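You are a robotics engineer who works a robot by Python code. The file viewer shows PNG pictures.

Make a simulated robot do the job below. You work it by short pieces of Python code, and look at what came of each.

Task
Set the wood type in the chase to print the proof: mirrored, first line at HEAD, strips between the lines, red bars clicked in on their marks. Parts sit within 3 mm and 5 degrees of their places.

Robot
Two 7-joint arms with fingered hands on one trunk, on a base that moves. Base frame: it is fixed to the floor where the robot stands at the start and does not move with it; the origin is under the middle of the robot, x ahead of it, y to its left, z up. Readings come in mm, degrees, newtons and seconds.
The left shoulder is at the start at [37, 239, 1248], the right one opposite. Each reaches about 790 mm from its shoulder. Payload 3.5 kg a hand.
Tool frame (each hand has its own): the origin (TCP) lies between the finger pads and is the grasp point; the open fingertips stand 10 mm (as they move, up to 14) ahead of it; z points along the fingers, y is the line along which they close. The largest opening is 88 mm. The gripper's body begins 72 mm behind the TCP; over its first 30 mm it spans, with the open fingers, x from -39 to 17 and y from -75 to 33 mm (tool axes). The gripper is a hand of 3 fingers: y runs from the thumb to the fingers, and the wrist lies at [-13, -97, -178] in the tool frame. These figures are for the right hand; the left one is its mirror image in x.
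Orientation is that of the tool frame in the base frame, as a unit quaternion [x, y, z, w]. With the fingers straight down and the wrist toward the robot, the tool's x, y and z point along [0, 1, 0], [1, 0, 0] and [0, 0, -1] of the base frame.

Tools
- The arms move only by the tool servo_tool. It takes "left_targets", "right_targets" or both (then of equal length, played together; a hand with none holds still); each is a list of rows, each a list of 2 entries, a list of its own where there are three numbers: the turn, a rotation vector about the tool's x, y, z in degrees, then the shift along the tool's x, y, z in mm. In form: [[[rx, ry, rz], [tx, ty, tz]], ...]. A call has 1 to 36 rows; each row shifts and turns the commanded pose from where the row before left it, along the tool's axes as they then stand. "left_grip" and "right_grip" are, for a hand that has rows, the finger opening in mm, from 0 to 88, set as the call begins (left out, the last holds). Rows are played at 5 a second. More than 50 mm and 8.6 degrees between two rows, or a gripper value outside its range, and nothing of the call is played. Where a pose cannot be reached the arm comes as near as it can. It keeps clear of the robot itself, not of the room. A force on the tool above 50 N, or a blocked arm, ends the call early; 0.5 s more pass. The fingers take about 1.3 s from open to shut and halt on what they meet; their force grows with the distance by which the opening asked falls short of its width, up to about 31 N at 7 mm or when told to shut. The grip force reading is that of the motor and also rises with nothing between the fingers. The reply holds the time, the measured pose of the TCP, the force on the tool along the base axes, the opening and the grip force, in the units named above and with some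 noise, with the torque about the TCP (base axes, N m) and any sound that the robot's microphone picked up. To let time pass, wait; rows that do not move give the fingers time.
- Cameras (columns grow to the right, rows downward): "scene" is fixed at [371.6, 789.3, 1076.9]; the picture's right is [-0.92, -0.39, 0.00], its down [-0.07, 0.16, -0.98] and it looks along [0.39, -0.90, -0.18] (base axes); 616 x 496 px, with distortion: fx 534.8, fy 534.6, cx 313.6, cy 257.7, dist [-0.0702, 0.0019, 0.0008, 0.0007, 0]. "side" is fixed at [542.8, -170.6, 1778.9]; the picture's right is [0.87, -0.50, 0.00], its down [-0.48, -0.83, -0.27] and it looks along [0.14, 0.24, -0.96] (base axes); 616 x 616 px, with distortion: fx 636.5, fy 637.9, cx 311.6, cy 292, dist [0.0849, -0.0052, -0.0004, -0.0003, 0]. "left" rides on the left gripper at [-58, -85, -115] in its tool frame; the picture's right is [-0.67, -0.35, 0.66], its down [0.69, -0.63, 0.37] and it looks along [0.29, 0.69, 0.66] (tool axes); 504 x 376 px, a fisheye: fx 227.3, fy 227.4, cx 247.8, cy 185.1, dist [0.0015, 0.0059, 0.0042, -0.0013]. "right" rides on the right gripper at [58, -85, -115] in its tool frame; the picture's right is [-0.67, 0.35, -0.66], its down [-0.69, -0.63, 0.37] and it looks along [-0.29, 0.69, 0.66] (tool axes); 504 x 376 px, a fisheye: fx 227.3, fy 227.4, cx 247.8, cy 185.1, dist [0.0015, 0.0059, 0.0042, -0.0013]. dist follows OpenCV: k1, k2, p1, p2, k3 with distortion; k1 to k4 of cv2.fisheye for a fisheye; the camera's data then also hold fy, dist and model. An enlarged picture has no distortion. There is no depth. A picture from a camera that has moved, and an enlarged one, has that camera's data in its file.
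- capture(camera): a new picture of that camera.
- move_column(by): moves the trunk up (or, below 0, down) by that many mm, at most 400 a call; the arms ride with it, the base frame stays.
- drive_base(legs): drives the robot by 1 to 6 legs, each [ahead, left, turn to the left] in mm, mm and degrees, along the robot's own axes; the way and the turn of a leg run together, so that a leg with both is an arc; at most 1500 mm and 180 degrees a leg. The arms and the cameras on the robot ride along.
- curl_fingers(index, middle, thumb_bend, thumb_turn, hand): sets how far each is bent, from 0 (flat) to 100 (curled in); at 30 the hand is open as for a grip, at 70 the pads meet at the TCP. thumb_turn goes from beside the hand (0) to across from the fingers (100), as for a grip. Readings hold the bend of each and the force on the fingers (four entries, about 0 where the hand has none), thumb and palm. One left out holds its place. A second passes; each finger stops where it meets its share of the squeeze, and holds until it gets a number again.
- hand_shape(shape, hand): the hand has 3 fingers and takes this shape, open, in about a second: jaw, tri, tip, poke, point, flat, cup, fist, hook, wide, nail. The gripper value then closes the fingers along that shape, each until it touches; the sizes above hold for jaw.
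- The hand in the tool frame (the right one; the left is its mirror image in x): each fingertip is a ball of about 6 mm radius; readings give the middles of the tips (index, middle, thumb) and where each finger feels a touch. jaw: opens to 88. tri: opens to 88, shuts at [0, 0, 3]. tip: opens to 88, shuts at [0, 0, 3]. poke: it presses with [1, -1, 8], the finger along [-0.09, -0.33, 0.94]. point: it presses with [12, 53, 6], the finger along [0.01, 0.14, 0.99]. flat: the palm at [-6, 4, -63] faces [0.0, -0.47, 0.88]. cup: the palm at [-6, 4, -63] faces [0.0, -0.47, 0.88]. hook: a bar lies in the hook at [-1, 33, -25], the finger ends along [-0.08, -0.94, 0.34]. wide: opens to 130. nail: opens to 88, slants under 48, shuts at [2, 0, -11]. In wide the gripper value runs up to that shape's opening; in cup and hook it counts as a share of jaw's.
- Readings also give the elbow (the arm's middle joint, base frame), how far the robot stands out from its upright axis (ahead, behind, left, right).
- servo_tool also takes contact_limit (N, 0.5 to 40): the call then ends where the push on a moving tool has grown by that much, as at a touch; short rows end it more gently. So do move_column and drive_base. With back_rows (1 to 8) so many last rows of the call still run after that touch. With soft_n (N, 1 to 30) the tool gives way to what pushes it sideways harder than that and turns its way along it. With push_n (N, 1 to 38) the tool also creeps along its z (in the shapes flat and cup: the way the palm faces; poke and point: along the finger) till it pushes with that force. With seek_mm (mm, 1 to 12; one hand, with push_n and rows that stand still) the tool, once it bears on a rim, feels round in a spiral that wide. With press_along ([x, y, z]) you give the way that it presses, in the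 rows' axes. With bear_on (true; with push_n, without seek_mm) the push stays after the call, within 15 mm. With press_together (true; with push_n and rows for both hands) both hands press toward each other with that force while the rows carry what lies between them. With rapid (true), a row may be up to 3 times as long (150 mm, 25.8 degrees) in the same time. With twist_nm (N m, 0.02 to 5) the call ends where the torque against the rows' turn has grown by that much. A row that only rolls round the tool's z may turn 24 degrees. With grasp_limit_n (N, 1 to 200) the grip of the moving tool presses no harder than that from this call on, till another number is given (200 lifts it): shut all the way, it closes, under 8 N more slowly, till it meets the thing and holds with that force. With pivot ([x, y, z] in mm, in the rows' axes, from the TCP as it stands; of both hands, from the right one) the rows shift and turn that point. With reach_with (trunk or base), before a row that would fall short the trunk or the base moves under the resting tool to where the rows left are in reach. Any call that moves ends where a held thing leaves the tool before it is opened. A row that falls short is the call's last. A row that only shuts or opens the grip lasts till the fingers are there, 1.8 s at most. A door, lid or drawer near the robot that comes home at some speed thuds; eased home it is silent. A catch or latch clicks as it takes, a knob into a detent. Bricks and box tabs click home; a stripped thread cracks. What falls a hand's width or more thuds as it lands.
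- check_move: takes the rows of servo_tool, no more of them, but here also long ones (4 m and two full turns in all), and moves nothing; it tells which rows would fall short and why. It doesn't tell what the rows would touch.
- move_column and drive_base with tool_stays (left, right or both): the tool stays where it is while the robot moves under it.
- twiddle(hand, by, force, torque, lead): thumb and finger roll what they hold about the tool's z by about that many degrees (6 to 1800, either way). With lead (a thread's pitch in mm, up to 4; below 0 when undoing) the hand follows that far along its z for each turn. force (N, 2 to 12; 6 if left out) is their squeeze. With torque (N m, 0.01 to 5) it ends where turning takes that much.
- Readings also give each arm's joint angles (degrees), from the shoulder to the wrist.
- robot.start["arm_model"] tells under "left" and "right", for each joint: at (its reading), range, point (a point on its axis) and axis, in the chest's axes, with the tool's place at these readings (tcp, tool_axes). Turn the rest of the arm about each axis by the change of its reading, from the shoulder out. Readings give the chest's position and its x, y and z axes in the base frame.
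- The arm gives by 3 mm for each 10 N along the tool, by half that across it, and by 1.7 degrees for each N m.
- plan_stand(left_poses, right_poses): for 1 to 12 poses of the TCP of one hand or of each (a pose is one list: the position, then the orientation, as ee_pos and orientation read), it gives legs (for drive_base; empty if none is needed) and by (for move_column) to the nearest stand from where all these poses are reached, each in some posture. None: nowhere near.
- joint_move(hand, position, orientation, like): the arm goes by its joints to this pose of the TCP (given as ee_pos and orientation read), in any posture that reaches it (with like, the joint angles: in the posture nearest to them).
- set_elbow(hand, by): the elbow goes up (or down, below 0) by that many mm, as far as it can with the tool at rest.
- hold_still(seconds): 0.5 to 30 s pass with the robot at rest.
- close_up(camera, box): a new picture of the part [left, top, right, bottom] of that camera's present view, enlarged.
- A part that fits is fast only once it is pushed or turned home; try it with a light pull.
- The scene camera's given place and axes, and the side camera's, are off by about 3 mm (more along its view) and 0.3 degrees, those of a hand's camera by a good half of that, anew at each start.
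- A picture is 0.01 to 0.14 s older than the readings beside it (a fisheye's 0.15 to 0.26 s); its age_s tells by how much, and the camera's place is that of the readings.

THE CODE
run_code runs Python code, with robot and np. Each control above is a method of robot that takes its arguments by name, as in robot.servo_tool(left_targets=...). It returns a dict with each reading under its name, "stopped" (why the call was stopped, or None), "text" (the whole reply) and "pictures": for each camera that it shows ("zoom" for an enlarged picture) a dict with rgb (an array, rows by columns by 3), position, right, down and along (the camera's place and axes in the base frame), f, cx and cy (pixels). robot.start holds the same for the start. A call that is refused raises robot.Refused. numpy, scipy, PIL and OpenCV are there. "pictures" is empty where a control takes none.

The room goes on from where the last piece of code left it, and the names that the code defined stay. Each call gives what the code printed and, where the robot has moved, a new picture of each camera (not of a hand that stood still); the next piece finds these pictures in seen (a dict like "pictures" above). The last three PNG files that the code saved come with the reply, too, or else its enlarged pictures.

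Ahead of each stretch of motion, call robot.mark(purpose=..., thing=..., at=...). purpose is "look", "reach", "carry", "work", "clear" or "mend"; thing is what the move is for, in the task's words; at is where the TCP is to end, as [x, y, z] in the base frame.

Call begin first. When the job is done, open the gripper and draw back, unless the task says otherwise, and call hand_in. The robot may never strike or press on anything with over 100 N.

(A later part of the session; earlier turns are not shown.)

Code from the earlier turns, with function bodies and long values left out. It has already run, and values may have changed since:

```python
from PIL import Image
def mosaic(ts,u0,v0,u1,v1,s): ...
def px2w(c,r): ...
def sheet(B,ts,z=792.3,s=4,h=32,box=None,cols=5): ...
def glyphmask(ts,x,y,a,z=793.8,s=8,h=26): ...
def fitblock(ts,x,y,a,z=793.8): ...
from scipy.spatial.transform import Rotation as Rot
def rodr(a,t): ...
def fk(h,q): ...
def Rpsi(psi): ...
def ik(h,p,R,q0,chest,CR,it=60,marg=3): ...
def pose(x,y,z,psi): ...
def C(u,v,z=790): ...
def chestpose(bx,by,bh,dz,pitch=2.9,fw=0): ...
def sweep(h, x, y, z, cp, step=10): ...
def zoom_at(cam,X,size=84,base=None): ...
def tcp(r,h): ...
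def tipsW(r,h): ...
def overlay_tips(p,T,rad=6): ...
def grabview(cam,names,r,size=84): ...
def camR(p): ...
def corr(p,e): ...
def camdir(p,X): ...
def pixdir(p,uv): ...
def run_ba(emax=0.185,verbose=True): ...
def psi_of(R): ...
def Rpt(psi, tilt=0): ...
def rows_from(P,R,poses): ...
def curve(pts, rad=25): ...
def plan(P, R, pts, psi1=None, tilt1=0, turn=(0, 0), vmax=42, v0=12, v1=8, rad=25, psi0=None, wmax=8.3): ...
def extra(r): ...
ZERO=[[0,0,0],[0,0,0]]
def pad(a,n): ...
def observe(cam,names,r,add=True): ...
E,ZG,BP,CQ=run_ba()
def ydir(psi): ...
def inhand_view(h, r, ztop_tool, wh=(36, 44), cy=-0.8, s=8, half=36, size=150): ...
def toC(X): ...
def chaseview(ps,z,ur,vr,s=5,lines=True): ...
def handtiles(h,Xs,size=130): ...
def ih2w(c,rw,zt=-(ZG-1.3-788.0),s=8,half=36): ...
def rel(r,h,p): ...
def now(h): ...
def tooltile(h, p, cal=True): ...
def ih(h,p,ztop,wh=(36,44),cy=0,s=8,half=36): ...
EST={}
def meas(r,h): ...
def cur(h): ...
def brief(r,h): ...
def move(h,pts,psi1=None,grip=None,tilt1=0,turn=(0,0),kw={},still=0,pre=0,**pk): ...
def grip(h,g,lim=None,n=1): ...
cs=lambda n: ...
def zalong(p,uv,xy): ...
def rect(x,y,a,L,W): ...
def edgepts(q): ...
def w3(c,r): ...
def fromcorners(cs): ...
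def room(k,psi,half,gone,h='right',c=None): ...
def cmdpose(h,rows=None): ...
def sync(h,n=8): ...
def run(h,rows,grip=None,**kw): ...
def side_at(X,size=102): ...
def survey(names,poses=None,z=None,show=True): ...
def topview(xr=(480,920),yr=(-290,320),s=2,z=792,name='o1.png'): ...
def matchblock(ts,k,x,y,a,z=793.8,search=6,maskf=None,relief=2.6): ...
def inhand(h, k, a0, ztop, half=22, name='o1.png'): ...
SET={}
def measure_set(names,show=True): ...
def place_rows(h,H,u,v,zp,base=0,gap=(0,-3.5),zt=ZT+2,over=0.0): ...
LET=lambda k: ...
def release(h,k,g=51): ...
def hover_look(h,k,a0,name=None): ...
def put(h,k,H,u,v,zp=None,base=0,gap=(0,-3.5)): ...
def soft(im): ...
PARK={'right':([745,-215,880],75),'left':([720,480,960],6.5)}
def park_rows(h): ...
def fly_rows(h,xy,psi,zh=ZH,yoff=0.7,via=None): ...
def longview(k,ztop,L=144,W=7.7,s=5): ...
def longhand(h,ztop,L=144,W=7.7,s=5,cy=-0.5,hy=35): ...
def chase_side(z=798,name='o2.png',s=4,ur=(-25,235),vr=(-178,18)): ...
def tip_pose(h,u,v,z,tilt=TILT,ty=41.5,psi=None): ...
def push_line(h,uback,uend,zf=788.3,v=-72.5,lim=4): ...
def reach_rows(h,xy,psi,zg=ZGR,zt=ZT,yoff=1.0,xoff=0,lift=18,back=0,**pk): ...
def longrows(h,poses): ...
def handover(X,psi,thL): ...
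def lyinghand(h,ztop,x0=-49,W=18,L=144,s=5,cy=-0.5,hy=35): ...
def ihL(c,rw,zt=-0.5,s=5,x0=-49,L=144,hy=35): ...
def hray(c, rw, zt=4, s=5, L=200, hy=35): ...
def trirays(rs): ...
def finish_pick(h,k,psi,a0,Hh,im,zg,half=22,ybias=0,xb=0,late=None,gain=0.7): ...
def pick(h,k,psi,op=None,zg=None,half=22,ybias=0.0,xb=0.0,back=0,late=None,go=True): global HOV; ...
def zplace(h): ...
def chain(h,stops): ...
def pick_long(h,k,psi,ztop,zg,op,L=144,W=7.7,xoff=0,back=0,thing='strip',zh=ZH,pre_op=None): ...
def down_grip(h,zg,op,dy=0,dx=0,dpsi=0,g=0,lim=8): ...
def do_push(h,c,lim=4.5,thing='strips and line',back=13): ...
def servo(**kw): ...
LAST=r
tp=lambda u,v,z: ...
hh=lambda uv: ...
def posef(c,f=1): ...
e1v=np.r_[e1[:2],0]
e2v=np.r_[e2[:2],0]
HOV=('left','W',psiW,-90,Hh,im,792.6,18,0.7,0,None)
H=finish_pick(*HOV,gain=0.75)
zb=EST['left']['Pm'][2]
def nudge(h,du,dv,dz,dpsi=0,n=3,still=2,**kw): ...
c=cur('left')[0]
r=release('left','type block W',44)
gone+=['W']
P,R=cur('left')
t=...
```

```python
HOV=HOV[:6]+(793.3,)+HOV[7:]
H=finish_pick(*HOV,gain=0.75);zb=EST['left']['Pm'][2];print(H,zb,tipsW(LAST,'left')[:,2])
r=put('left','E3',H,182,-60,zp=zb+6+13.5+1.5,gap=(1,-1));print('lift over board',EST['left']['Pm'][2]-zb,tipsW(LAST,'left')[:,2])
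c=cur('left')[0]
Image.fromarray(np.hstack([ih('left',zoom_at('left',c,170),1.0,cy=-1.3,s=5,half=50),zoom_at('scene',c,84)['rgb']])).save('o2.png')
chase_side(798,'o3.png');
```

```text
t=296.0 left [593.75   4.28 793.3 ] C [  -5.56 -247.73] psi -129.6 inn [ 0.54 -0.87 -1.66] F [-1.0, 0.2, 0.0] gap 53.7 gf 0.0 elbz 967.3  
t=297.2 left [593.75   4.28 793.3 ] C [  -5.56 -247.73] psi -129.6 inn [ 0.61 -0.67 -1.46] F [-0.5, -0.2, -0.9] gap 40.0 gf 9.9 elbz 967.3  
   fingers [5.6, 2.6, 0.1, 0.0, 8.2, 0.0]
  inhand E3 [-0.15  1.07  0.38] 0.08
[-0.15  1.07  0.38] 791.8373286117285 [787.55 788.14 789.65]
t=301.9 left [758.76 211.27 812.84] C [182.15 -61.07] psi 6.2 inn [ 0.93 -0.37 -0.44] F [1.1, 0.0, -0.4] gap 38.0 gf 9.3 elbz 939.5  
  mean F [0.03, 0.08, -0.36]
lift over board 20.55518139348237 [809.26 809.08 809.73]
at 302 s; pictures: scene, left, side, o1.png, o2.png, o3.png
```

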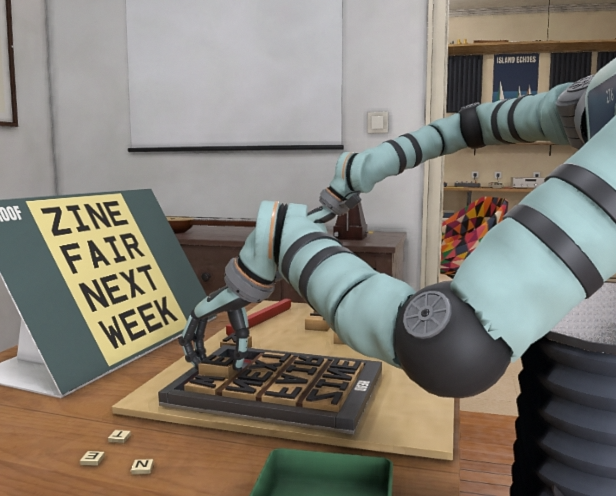

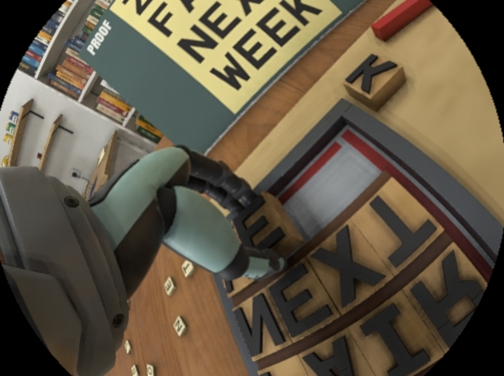

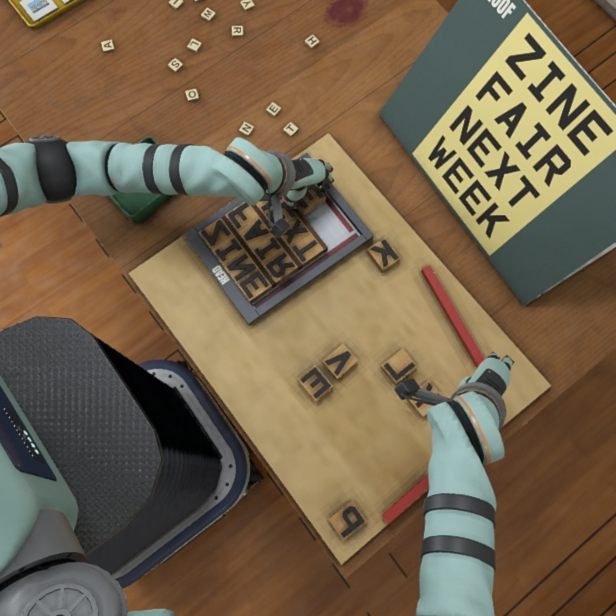

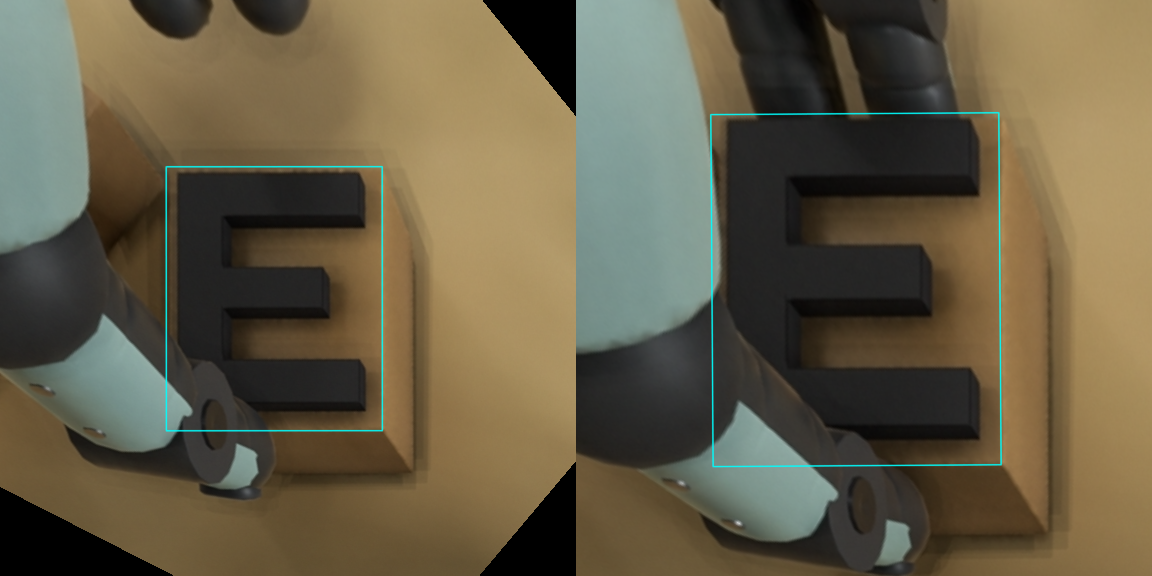

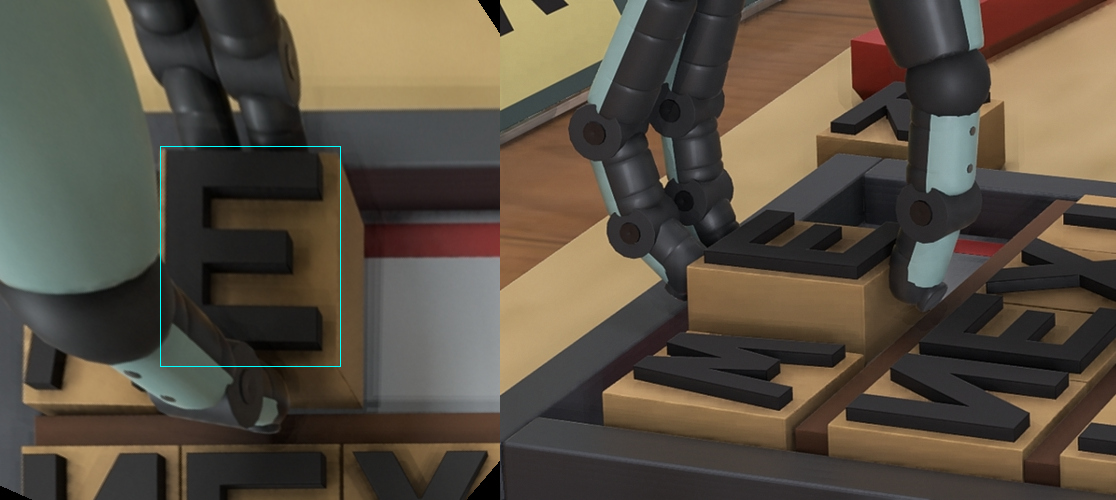

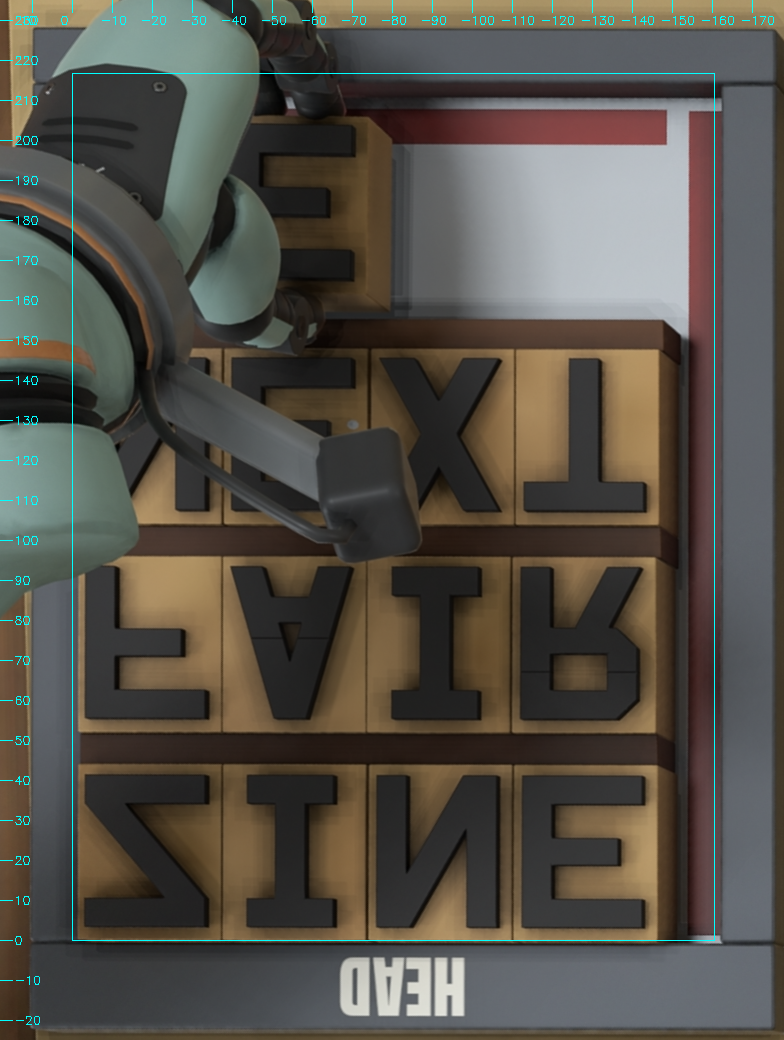

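```python
robot.mark(purpose='carry',thing='type block E',at=C(180,-56,811).round().tolist())
r=nudge('left',-2.3,4.7,-2.0,0)
c=cur('left')[0]
Image.fromarray(np.hstack([ih('left',zoom_at('left',c,170),1.0,cy=-1.3,s=5,half=50),zoom_at('scene',c,84)['rgb']])).save('o1.png')
assert np.linalg.norm(r['left_mean force'])<4
r=release('left','type block E',49)
Image.fromarray(np.hstack([ih('left',zoom_at('left',c,170),-12.0,cy=-1.3,s=5,half=50),zoom_at('scene',c,84)['rgb']])).save('o2.png')
chase_side(798,'o3.png');
```

```text
t=303.0 left [755.93 215.68 810.84] C [179.85 -56.37] psi 6.2 inn [ 2.79  0.83 -0.71] F [0.0, -0.6, 0.2] gap 38.0 gf 8.9 elbz 939.2  
  mean F [0.19, -0.6, -0.14]
t=304.5 left [755.93 215.68 810.84] C [179.85 -56.37] psi 6.2 inn [ 3.28  1.32 -0.74] F [3.1, -0.3, 0.6] gap 48.2 gf 0.1 elbz 939.2  
   fingers [0.1, 0.1, 0.1, 0.0, 2.4, 0.0]
at 305 s; pictures: scene, left, side, o1.png, o2.png, o3.png
```

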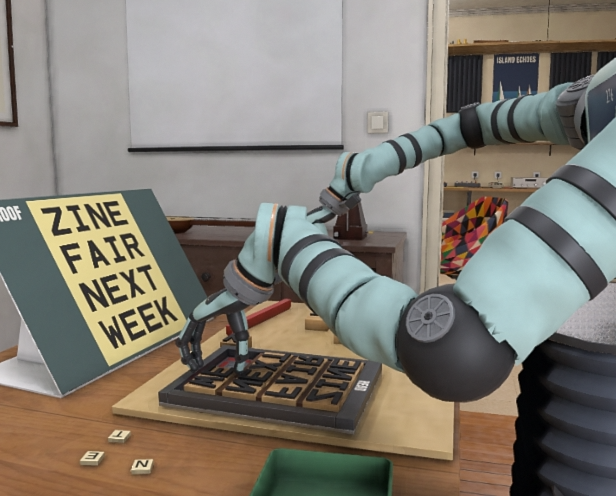

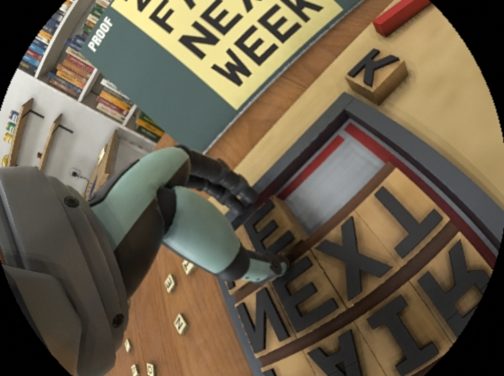

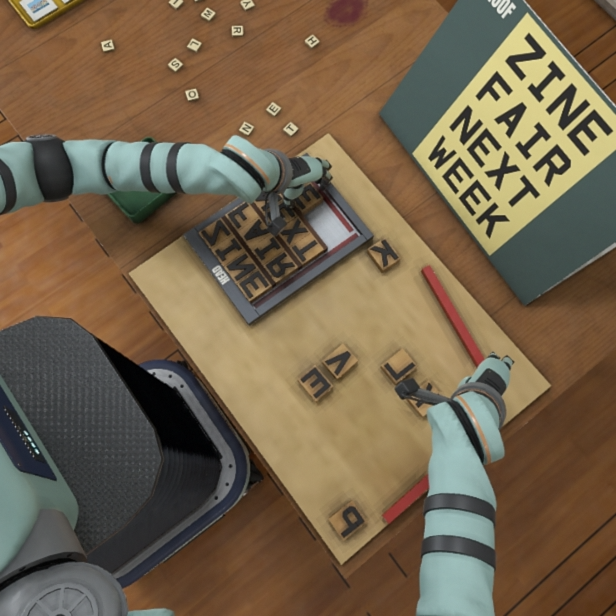

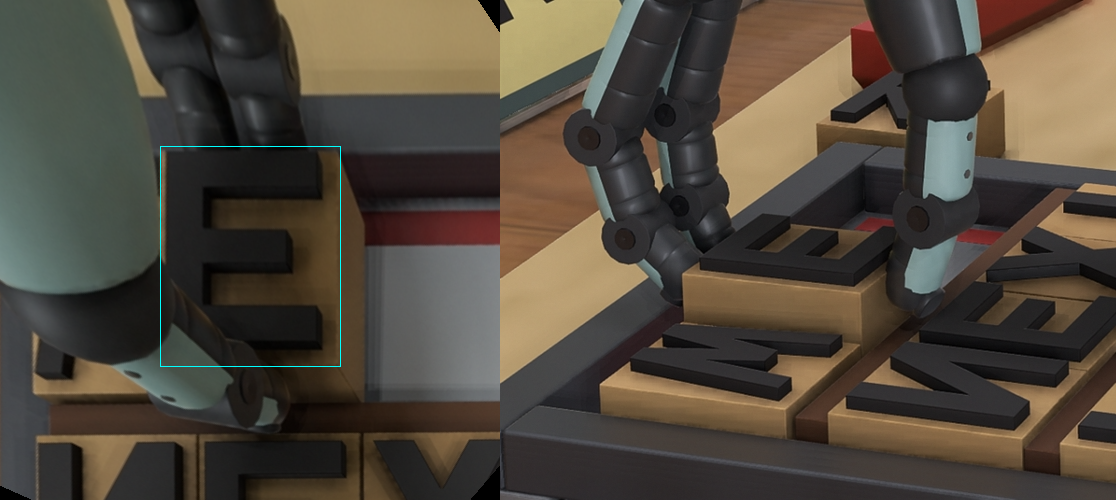

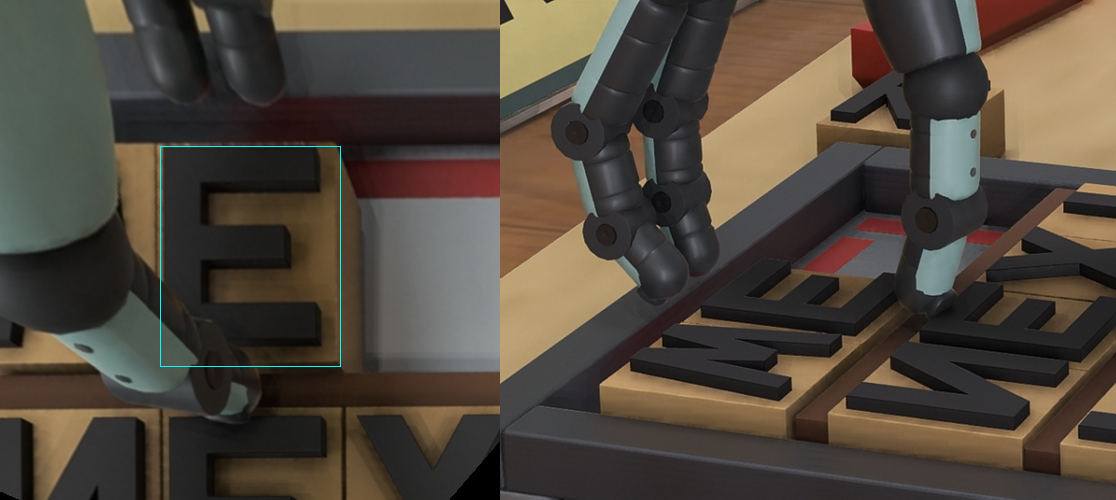

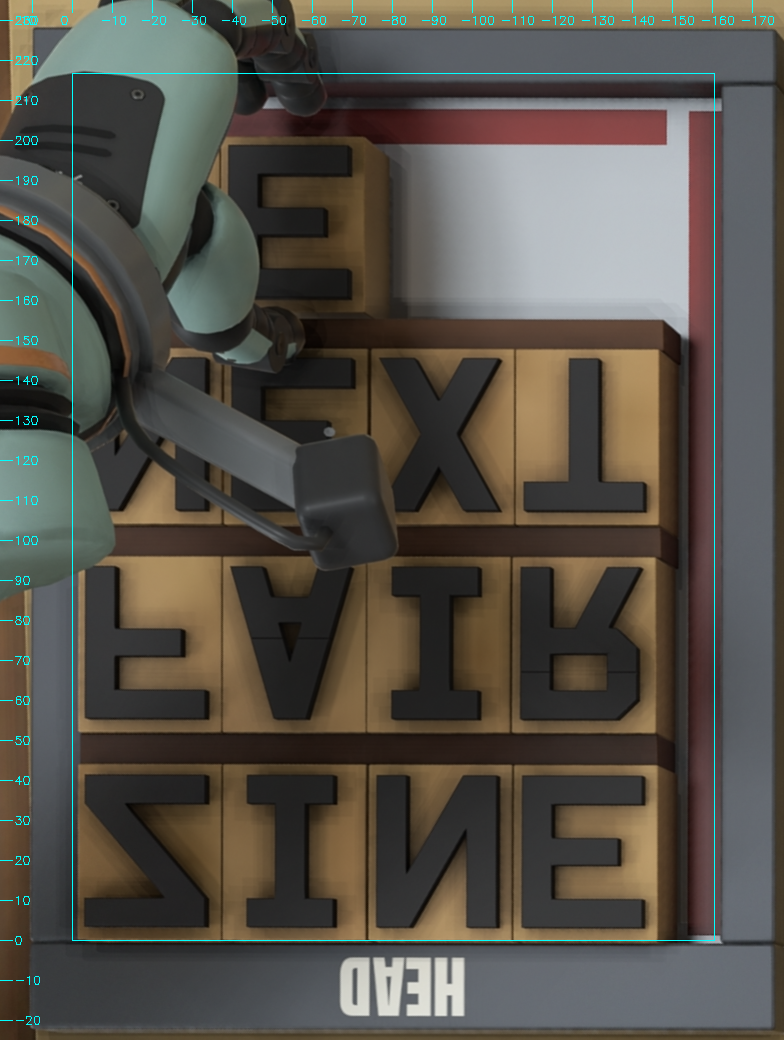

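```python
gone+=['E3'];SET['E3']=np.array([179,-55.2,0.])
pick('left','E2',BP['E2'][2]-180,op=None,zg=793.2,back=5,late=55,go=False)
measure_set(['W','E3','E1','N2','X']);chase_side(798,'o3.png');
```

```text
survey E2:[-0.1, 0.0, 0.1]/0.13
t=307.8 left [615.12 -58.36 816.  ] C [   8.47 -312.41] psi -79.7 inn [ 2.8  -0.66 -0.57] F [0.3, 0.5, -0.1] gap 50.3 gf 0.0 elbz 964.7  
  hover E2 [-0.43  1.17  0.01] 0.11
  in chase W:[179.4, -18.6, 0.1]/0.18 E3:[179.2, -54.6, -0.1]/0.13 E1:[126.3, -55.4, -0.2]/0.14 N2:[126.4, -19.3, -0.1]/0.16 X:[126.1, -92.3, -0.3]/0.08
at 308 s; pictures: scene, left, side, o1.png, o3.png
```

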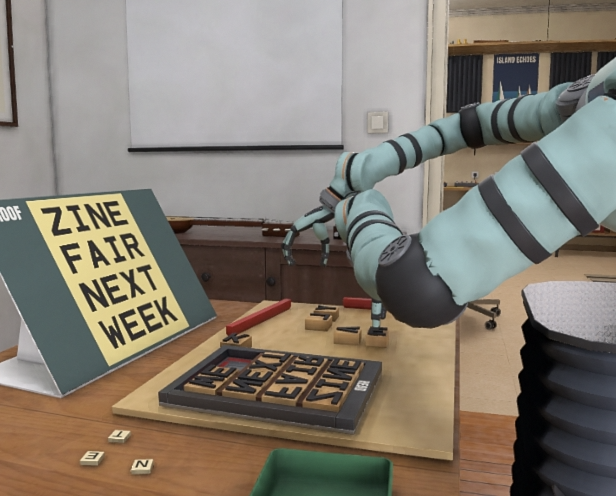

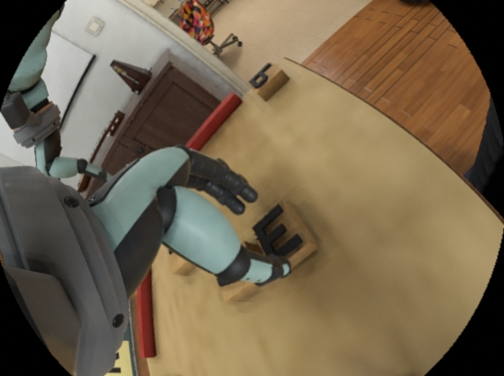

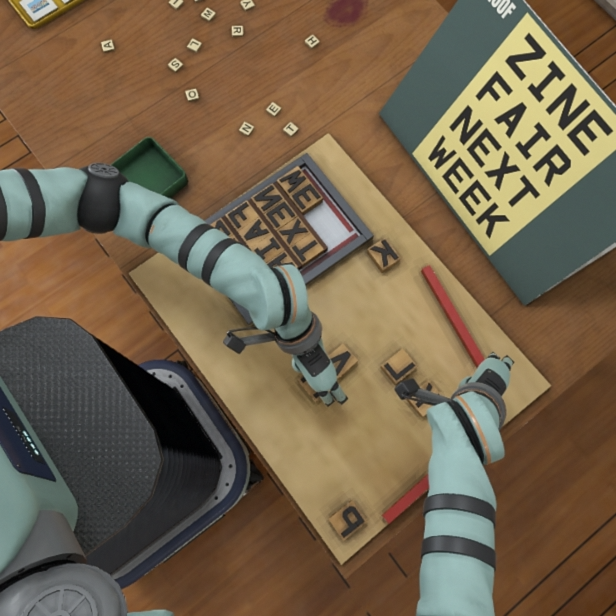

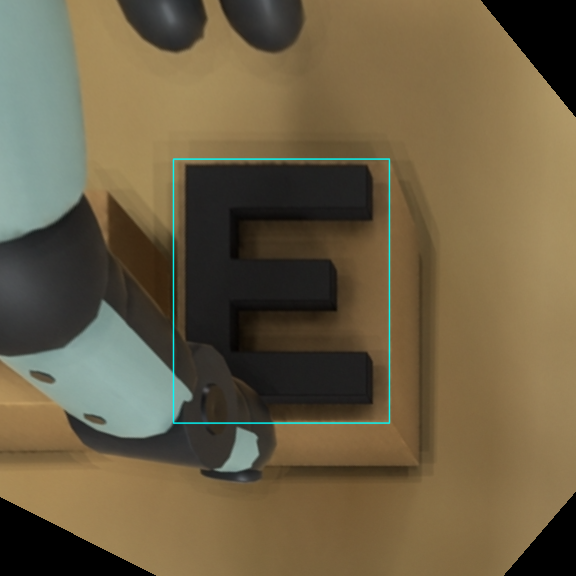

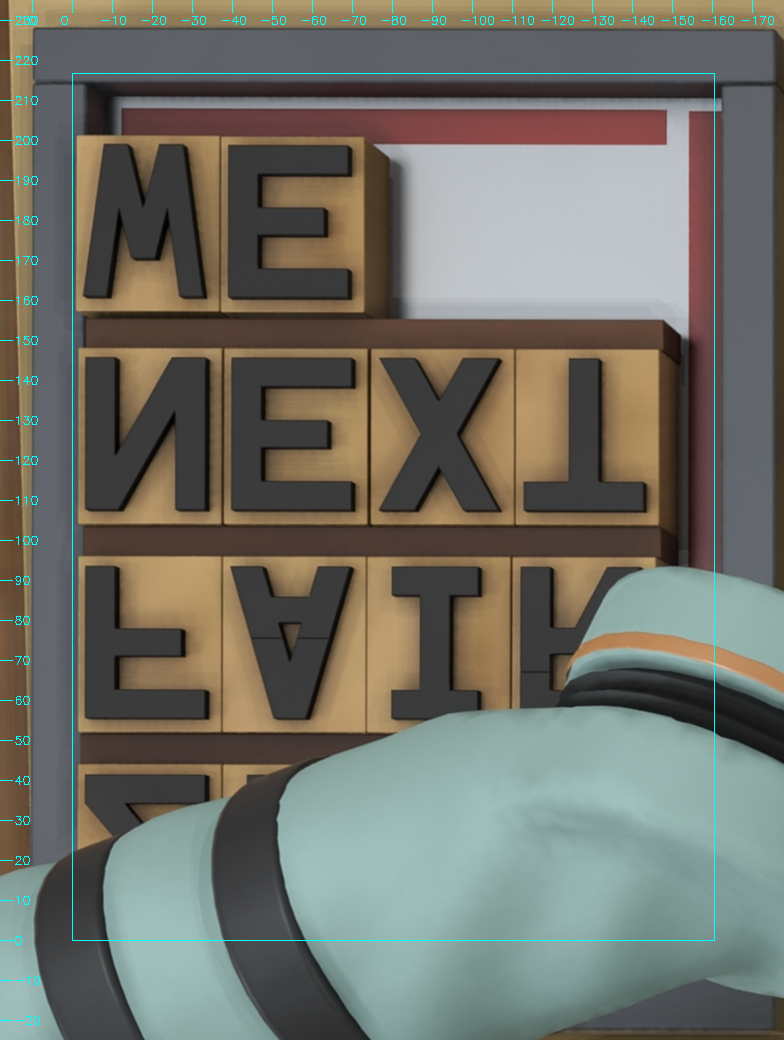

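```python
H=finish_pick(*HOV,gain=0.75);zb=EST['left']['Pm'][2];print(H,zb,tipsW(LAST,'left')[:,2])
r=put('left','E2',H,179.6,-91.6,zp=zb+6+13.2,gap=(2.5,-4.5));print('lift over board',EST['left']['Pm'][2]-zb,tipsW(LAST,'left')[:,2])
c=cur('left')[0]
Image.fromarray(np.hstack([ih('left',zoom_at('left',c,170),1.0,cy=-1.3,s=5,half=50),zoom_at('scene',c,84)['rgb']])).save('o2.png')
chase_side(798,'o3.png');
```

```text
t=308.7 left [616.02 -58.4  793.2 ] C [   9.35 -312.55] psi -79.7 inn [ 1.68 -0.1  -0.88] F [-0.2, -0.2, 0.3] gap 55.8 gf 0.1 elbz 959.1  
t=310.0 left [616.02 -58.4  793.2 ] C [   9.35 -312.55] psi -79.7 inn [ 1.86  0.03 -0.6 ] F [0.0, -0.1, 0.3] gap 39.0 gf 10.2 elbz 954.7  
   fingers [6.2, 2.7, 0.0, 0.0, 8.9, 0.1]
  inhand E2 [-0.34  0.89 -0.93] 0.08
[-0.34  0.89 -0.93] 792.5964548935628 [788.8  788.98 790.32]
t=313.8 left [760.19 179.81 811.8 ] C [179.96 -92.49] psi 7.5 inn [ 1.27  0.08 -1.03] F [1.2, 0.4, -0.4] gap 38.2 gf 9.8 elbz 949.9  
  mean F [0.06, -0.19, -0.35]
lift over board 18.17269190355796 [807.4  807.11 807.45]
at 314 s; pictures: scene, left, side, o1.png, o2.png, o3.png
```

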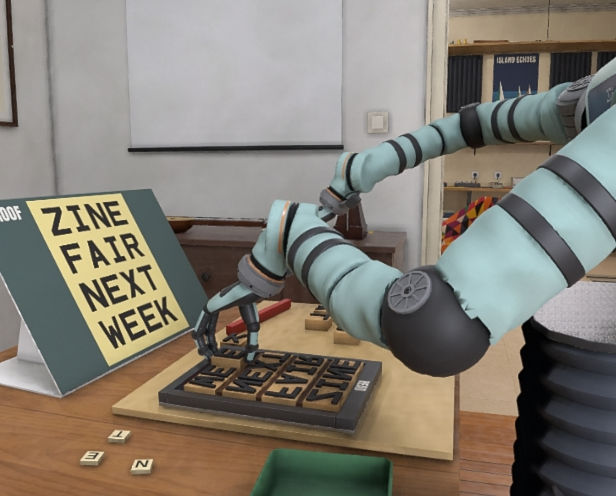

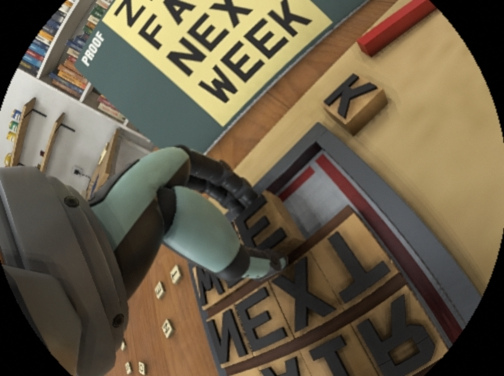

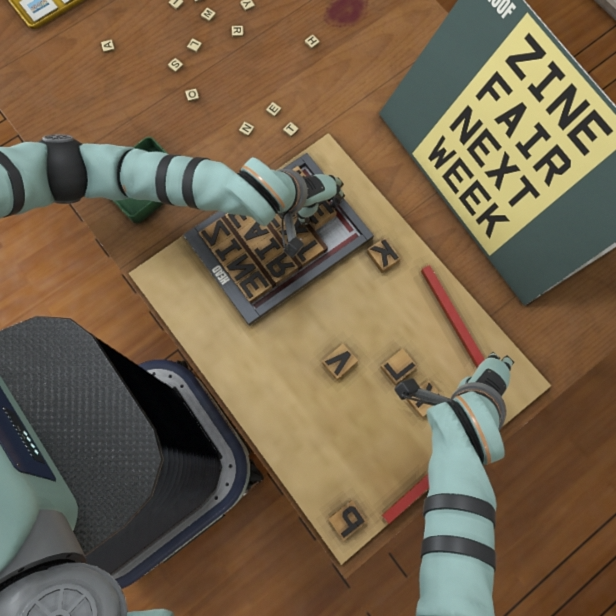

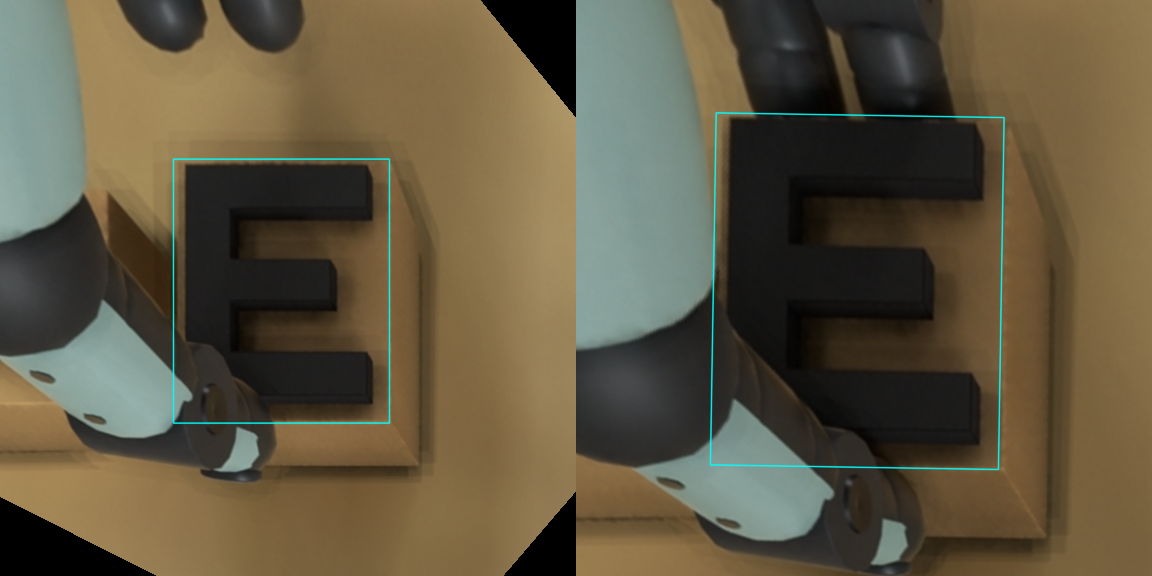

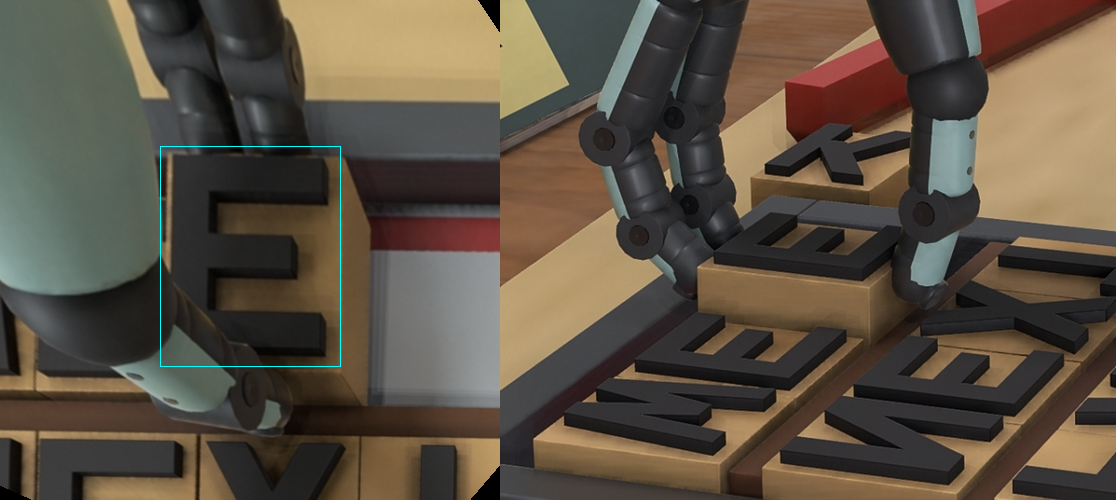

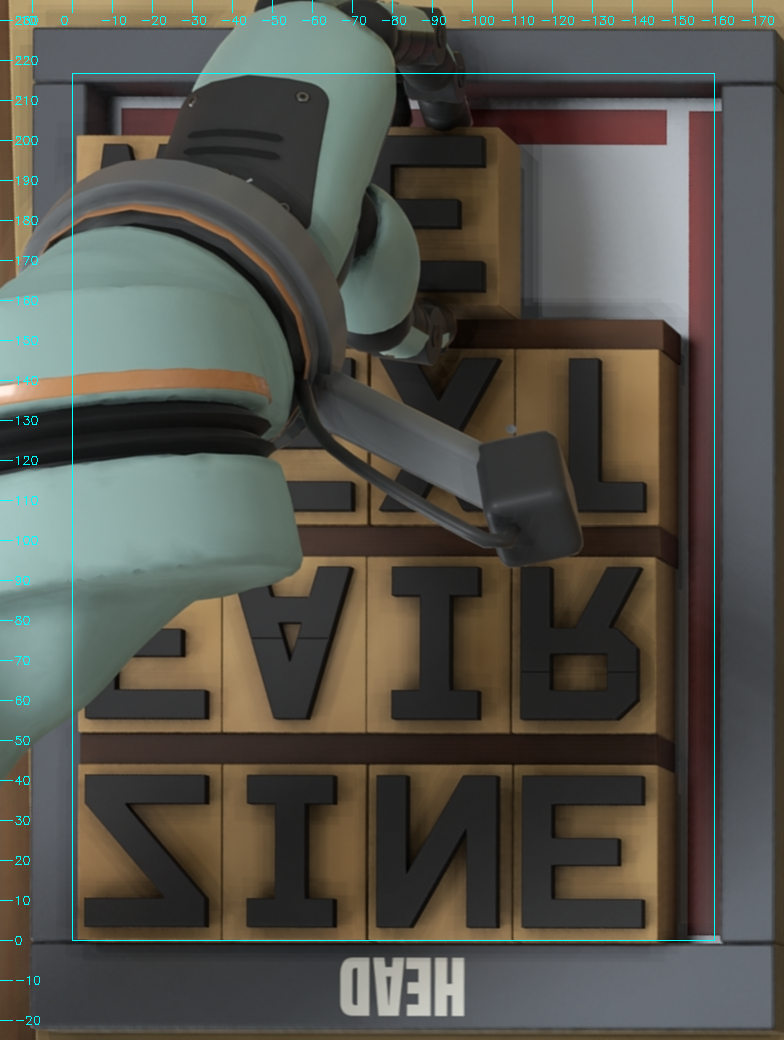

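```python
r=release('left','type block E',49);gone+=['E2']
c=cur('left')[0];Image.fromarray(zoom_at('scene',c,84)['rgb']).save('o2.png')
o,e=survey(['K'])['K'];BP['K']=o if e<0.2 else BP['K']
psiK=BP['K'][2]-90
robot.mark(purpose='reach',thing='type block K',at=[*BP['K'][:2].round().tolist(),792])
P,R=cur('left');PARK['left']=([720,470,960],6.5)
rl_=rows_from(P,R,plan(P,R,[P+3*e1v+[0,0,2],P+3*e1v+[0,0,45],PARK['left'][0]],6.5,turn=(20,0)))
rr_,g=fly_rows('right',BP['K'],psiK)
n_=max(len(rl_),len(rr_)+4);print(len(rr_),len(rl_))
rr_=[ZERO]*(n_-len(rr_))+rr_;rl_=rl_+[ZERO]*(n_-len(rl_))
t=robot.check_move(left_targets=rl_,right_targets=rr_)['text'];print(t[:100]);assert t.startswith('every')
r=servo(left_targets=rl_+[ZERO]*2,right_targets=rr_+[ZERO]*2);brief(r,'left');brief(r,'right')
Hh,e,im=hover_look('right','K',90);Image.fromarray(im).save('o1.png')
HOV=('right','K',psiK,90,Hh,im,791.5,18,0,0,None)
SET['E2']=np.array([178.5,-92,0.]);measure_set(['W','E3','E2']);chase_side(798,'o3.png');
```

```text
t=315.0 left [760.19 179.81 811.8 ] C [179.96 -92.49] psi 7.5 inn [ 1.22  0.02 -0.88] F [0.4, 0.5, -0.7] gap 49.2 gf 0.0 elbz 949.9  
   fingers [0.0, 0.0, 0.1, 0.1, 0.1, 0.0]
  survey K:[0.0, 0.1, 0.1]/0.16
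10 11
every row is in reach
left fingertips at the last pose, as now bent (base frame): [[751.0, 468.0, 95
t=319.1 left [720. 470. 960.] C [173.38 200.4 ] psi 6.5 inn [ 2.98 -0.3  -1.58] F [-0.7, -0.9, -0.4] gap 48.9 gf 0.1 elbz 1023.2  
t=319.1 right [818.34  69.24 816.  ] C [ 225.01 -209.01] psi 4.2 inn [0.74 0.81 1.65] F [-0.1, 0.1, 0.2] gap 50.3 gf 0.1 elbz 1085.5  
  hover K [-0.93 -0.49 -0.8 ] 0.16
  in chase W:[179.5, -18.6, 0.1]/0.18 E3:[179.2, -54.6, -0.1]/0.13 E2:[178.2, -93.9, -0.6]/0.33
at 319 s; pictures: scene, right, left, side, o2.png, o1.png, o3.png
```

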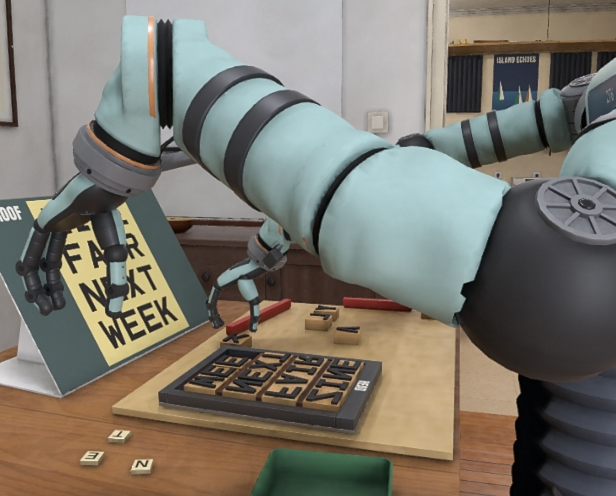

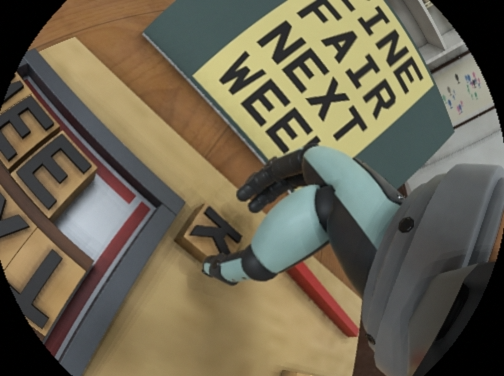

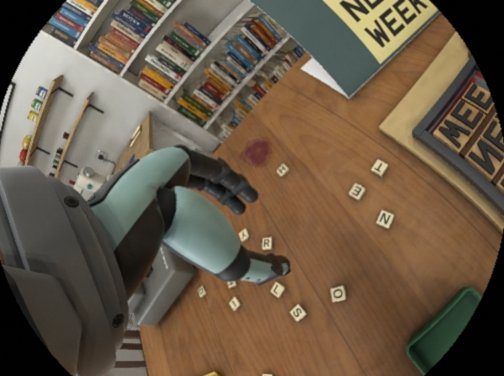

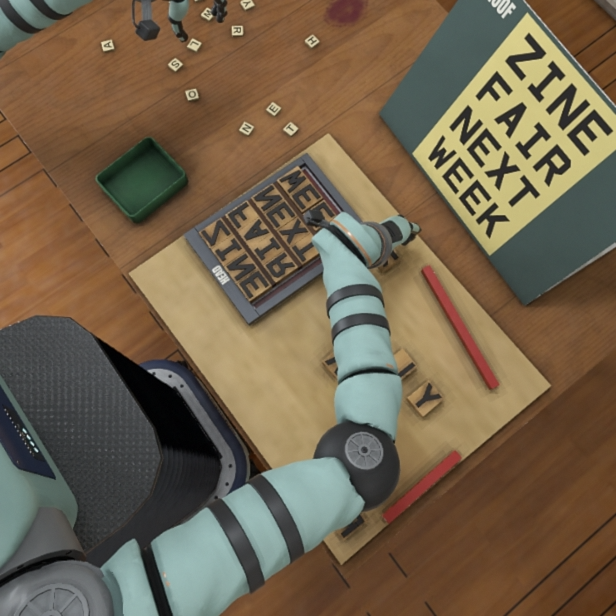

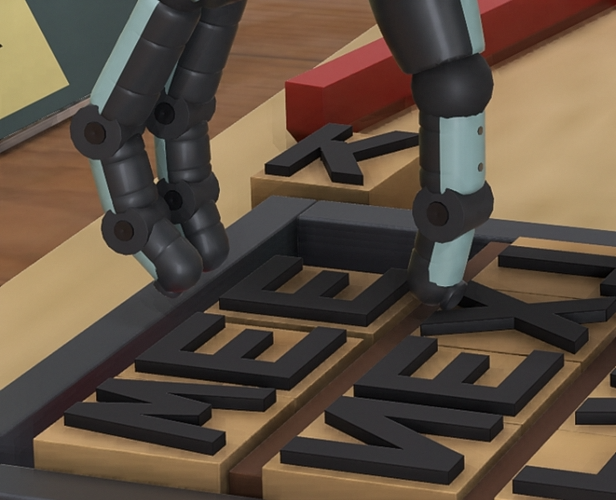

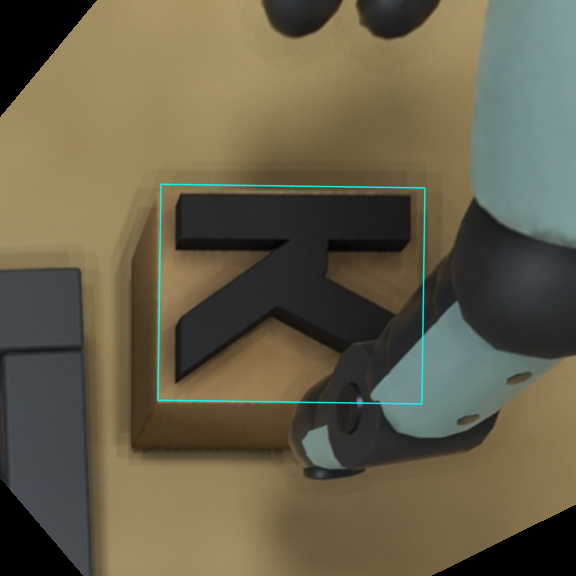

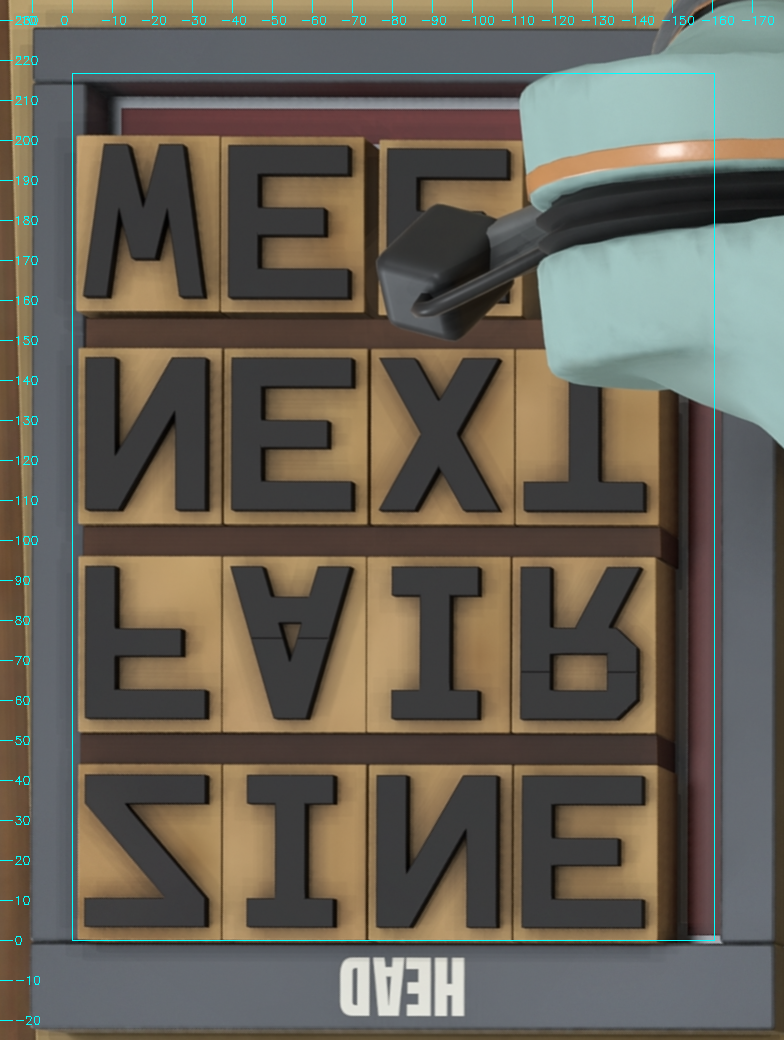

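```python
HOV=HOV[:6]+(791.0,)+HOV[7:]
H=finish_pick(*HOV,gain=0.75);zb=EST['right']['Pm'][2];print(H,zb,tipsW(LAST,'right')[:,2])
r=put('right','K',H,183,-136,zp=zb+6+13.5,base=90,gap=(1,0));print('lift over board',EST['right']['Pm'][2]-zb,tipsW(LAST,'right')[:,2])
c=cur('right')[0]
Image.fromarray(np.hstack([ih('right',zoom_at('right',c,170),1.0,wh=(44,36),cy=-1.3,s=5,half=50),zoom_at('scene',c,84)['rgb']])).save('o2.png')
chase_side(798,'o3.png');
```

```text
t=320.5 right [818.19  68.86 791.  ] C [ 224.82 -209.37] psi 3.8 inn [ 1.28 -1.05  1.13] F [-0.9, 0.2, 0.0] gap 50.3 gf 0.1 elbz 1071.6  
t=322.0 right [818.19  68.86 791.  ] C [ 224.82 -209.37] psi 3.8 inn [ 1.36 -1.19  0.98] F [0.0, -0.5, -1.0] gap 32.0 gf 10.2 elbz 1071.6  
   fingers [5.6, 3.2, 0.1, 0.0, 9.2, 0.1]
  inhand K [-0.31  1.92 -0.42] 0.16
[-0.31  1.92 -0.42] 791.9822735485142 [789.24 788.14 790.16]
t=326.4 right [770.08 137.48 811.48] C [ 184.91 -135.68] psi 97.0 inn [-1.19  0.5   0.72] F [0.1, -0.5, 0.3] gap 31.8 gf 9.6 elbz 1059.0  
  mean F [-0.12, 0.12, -0.05]
lift over board 20.22178485036136 [809.55 809.11 810.29]
at 326 s; pictures: scene, right, side, o1.png, o2.png, o3.png
```

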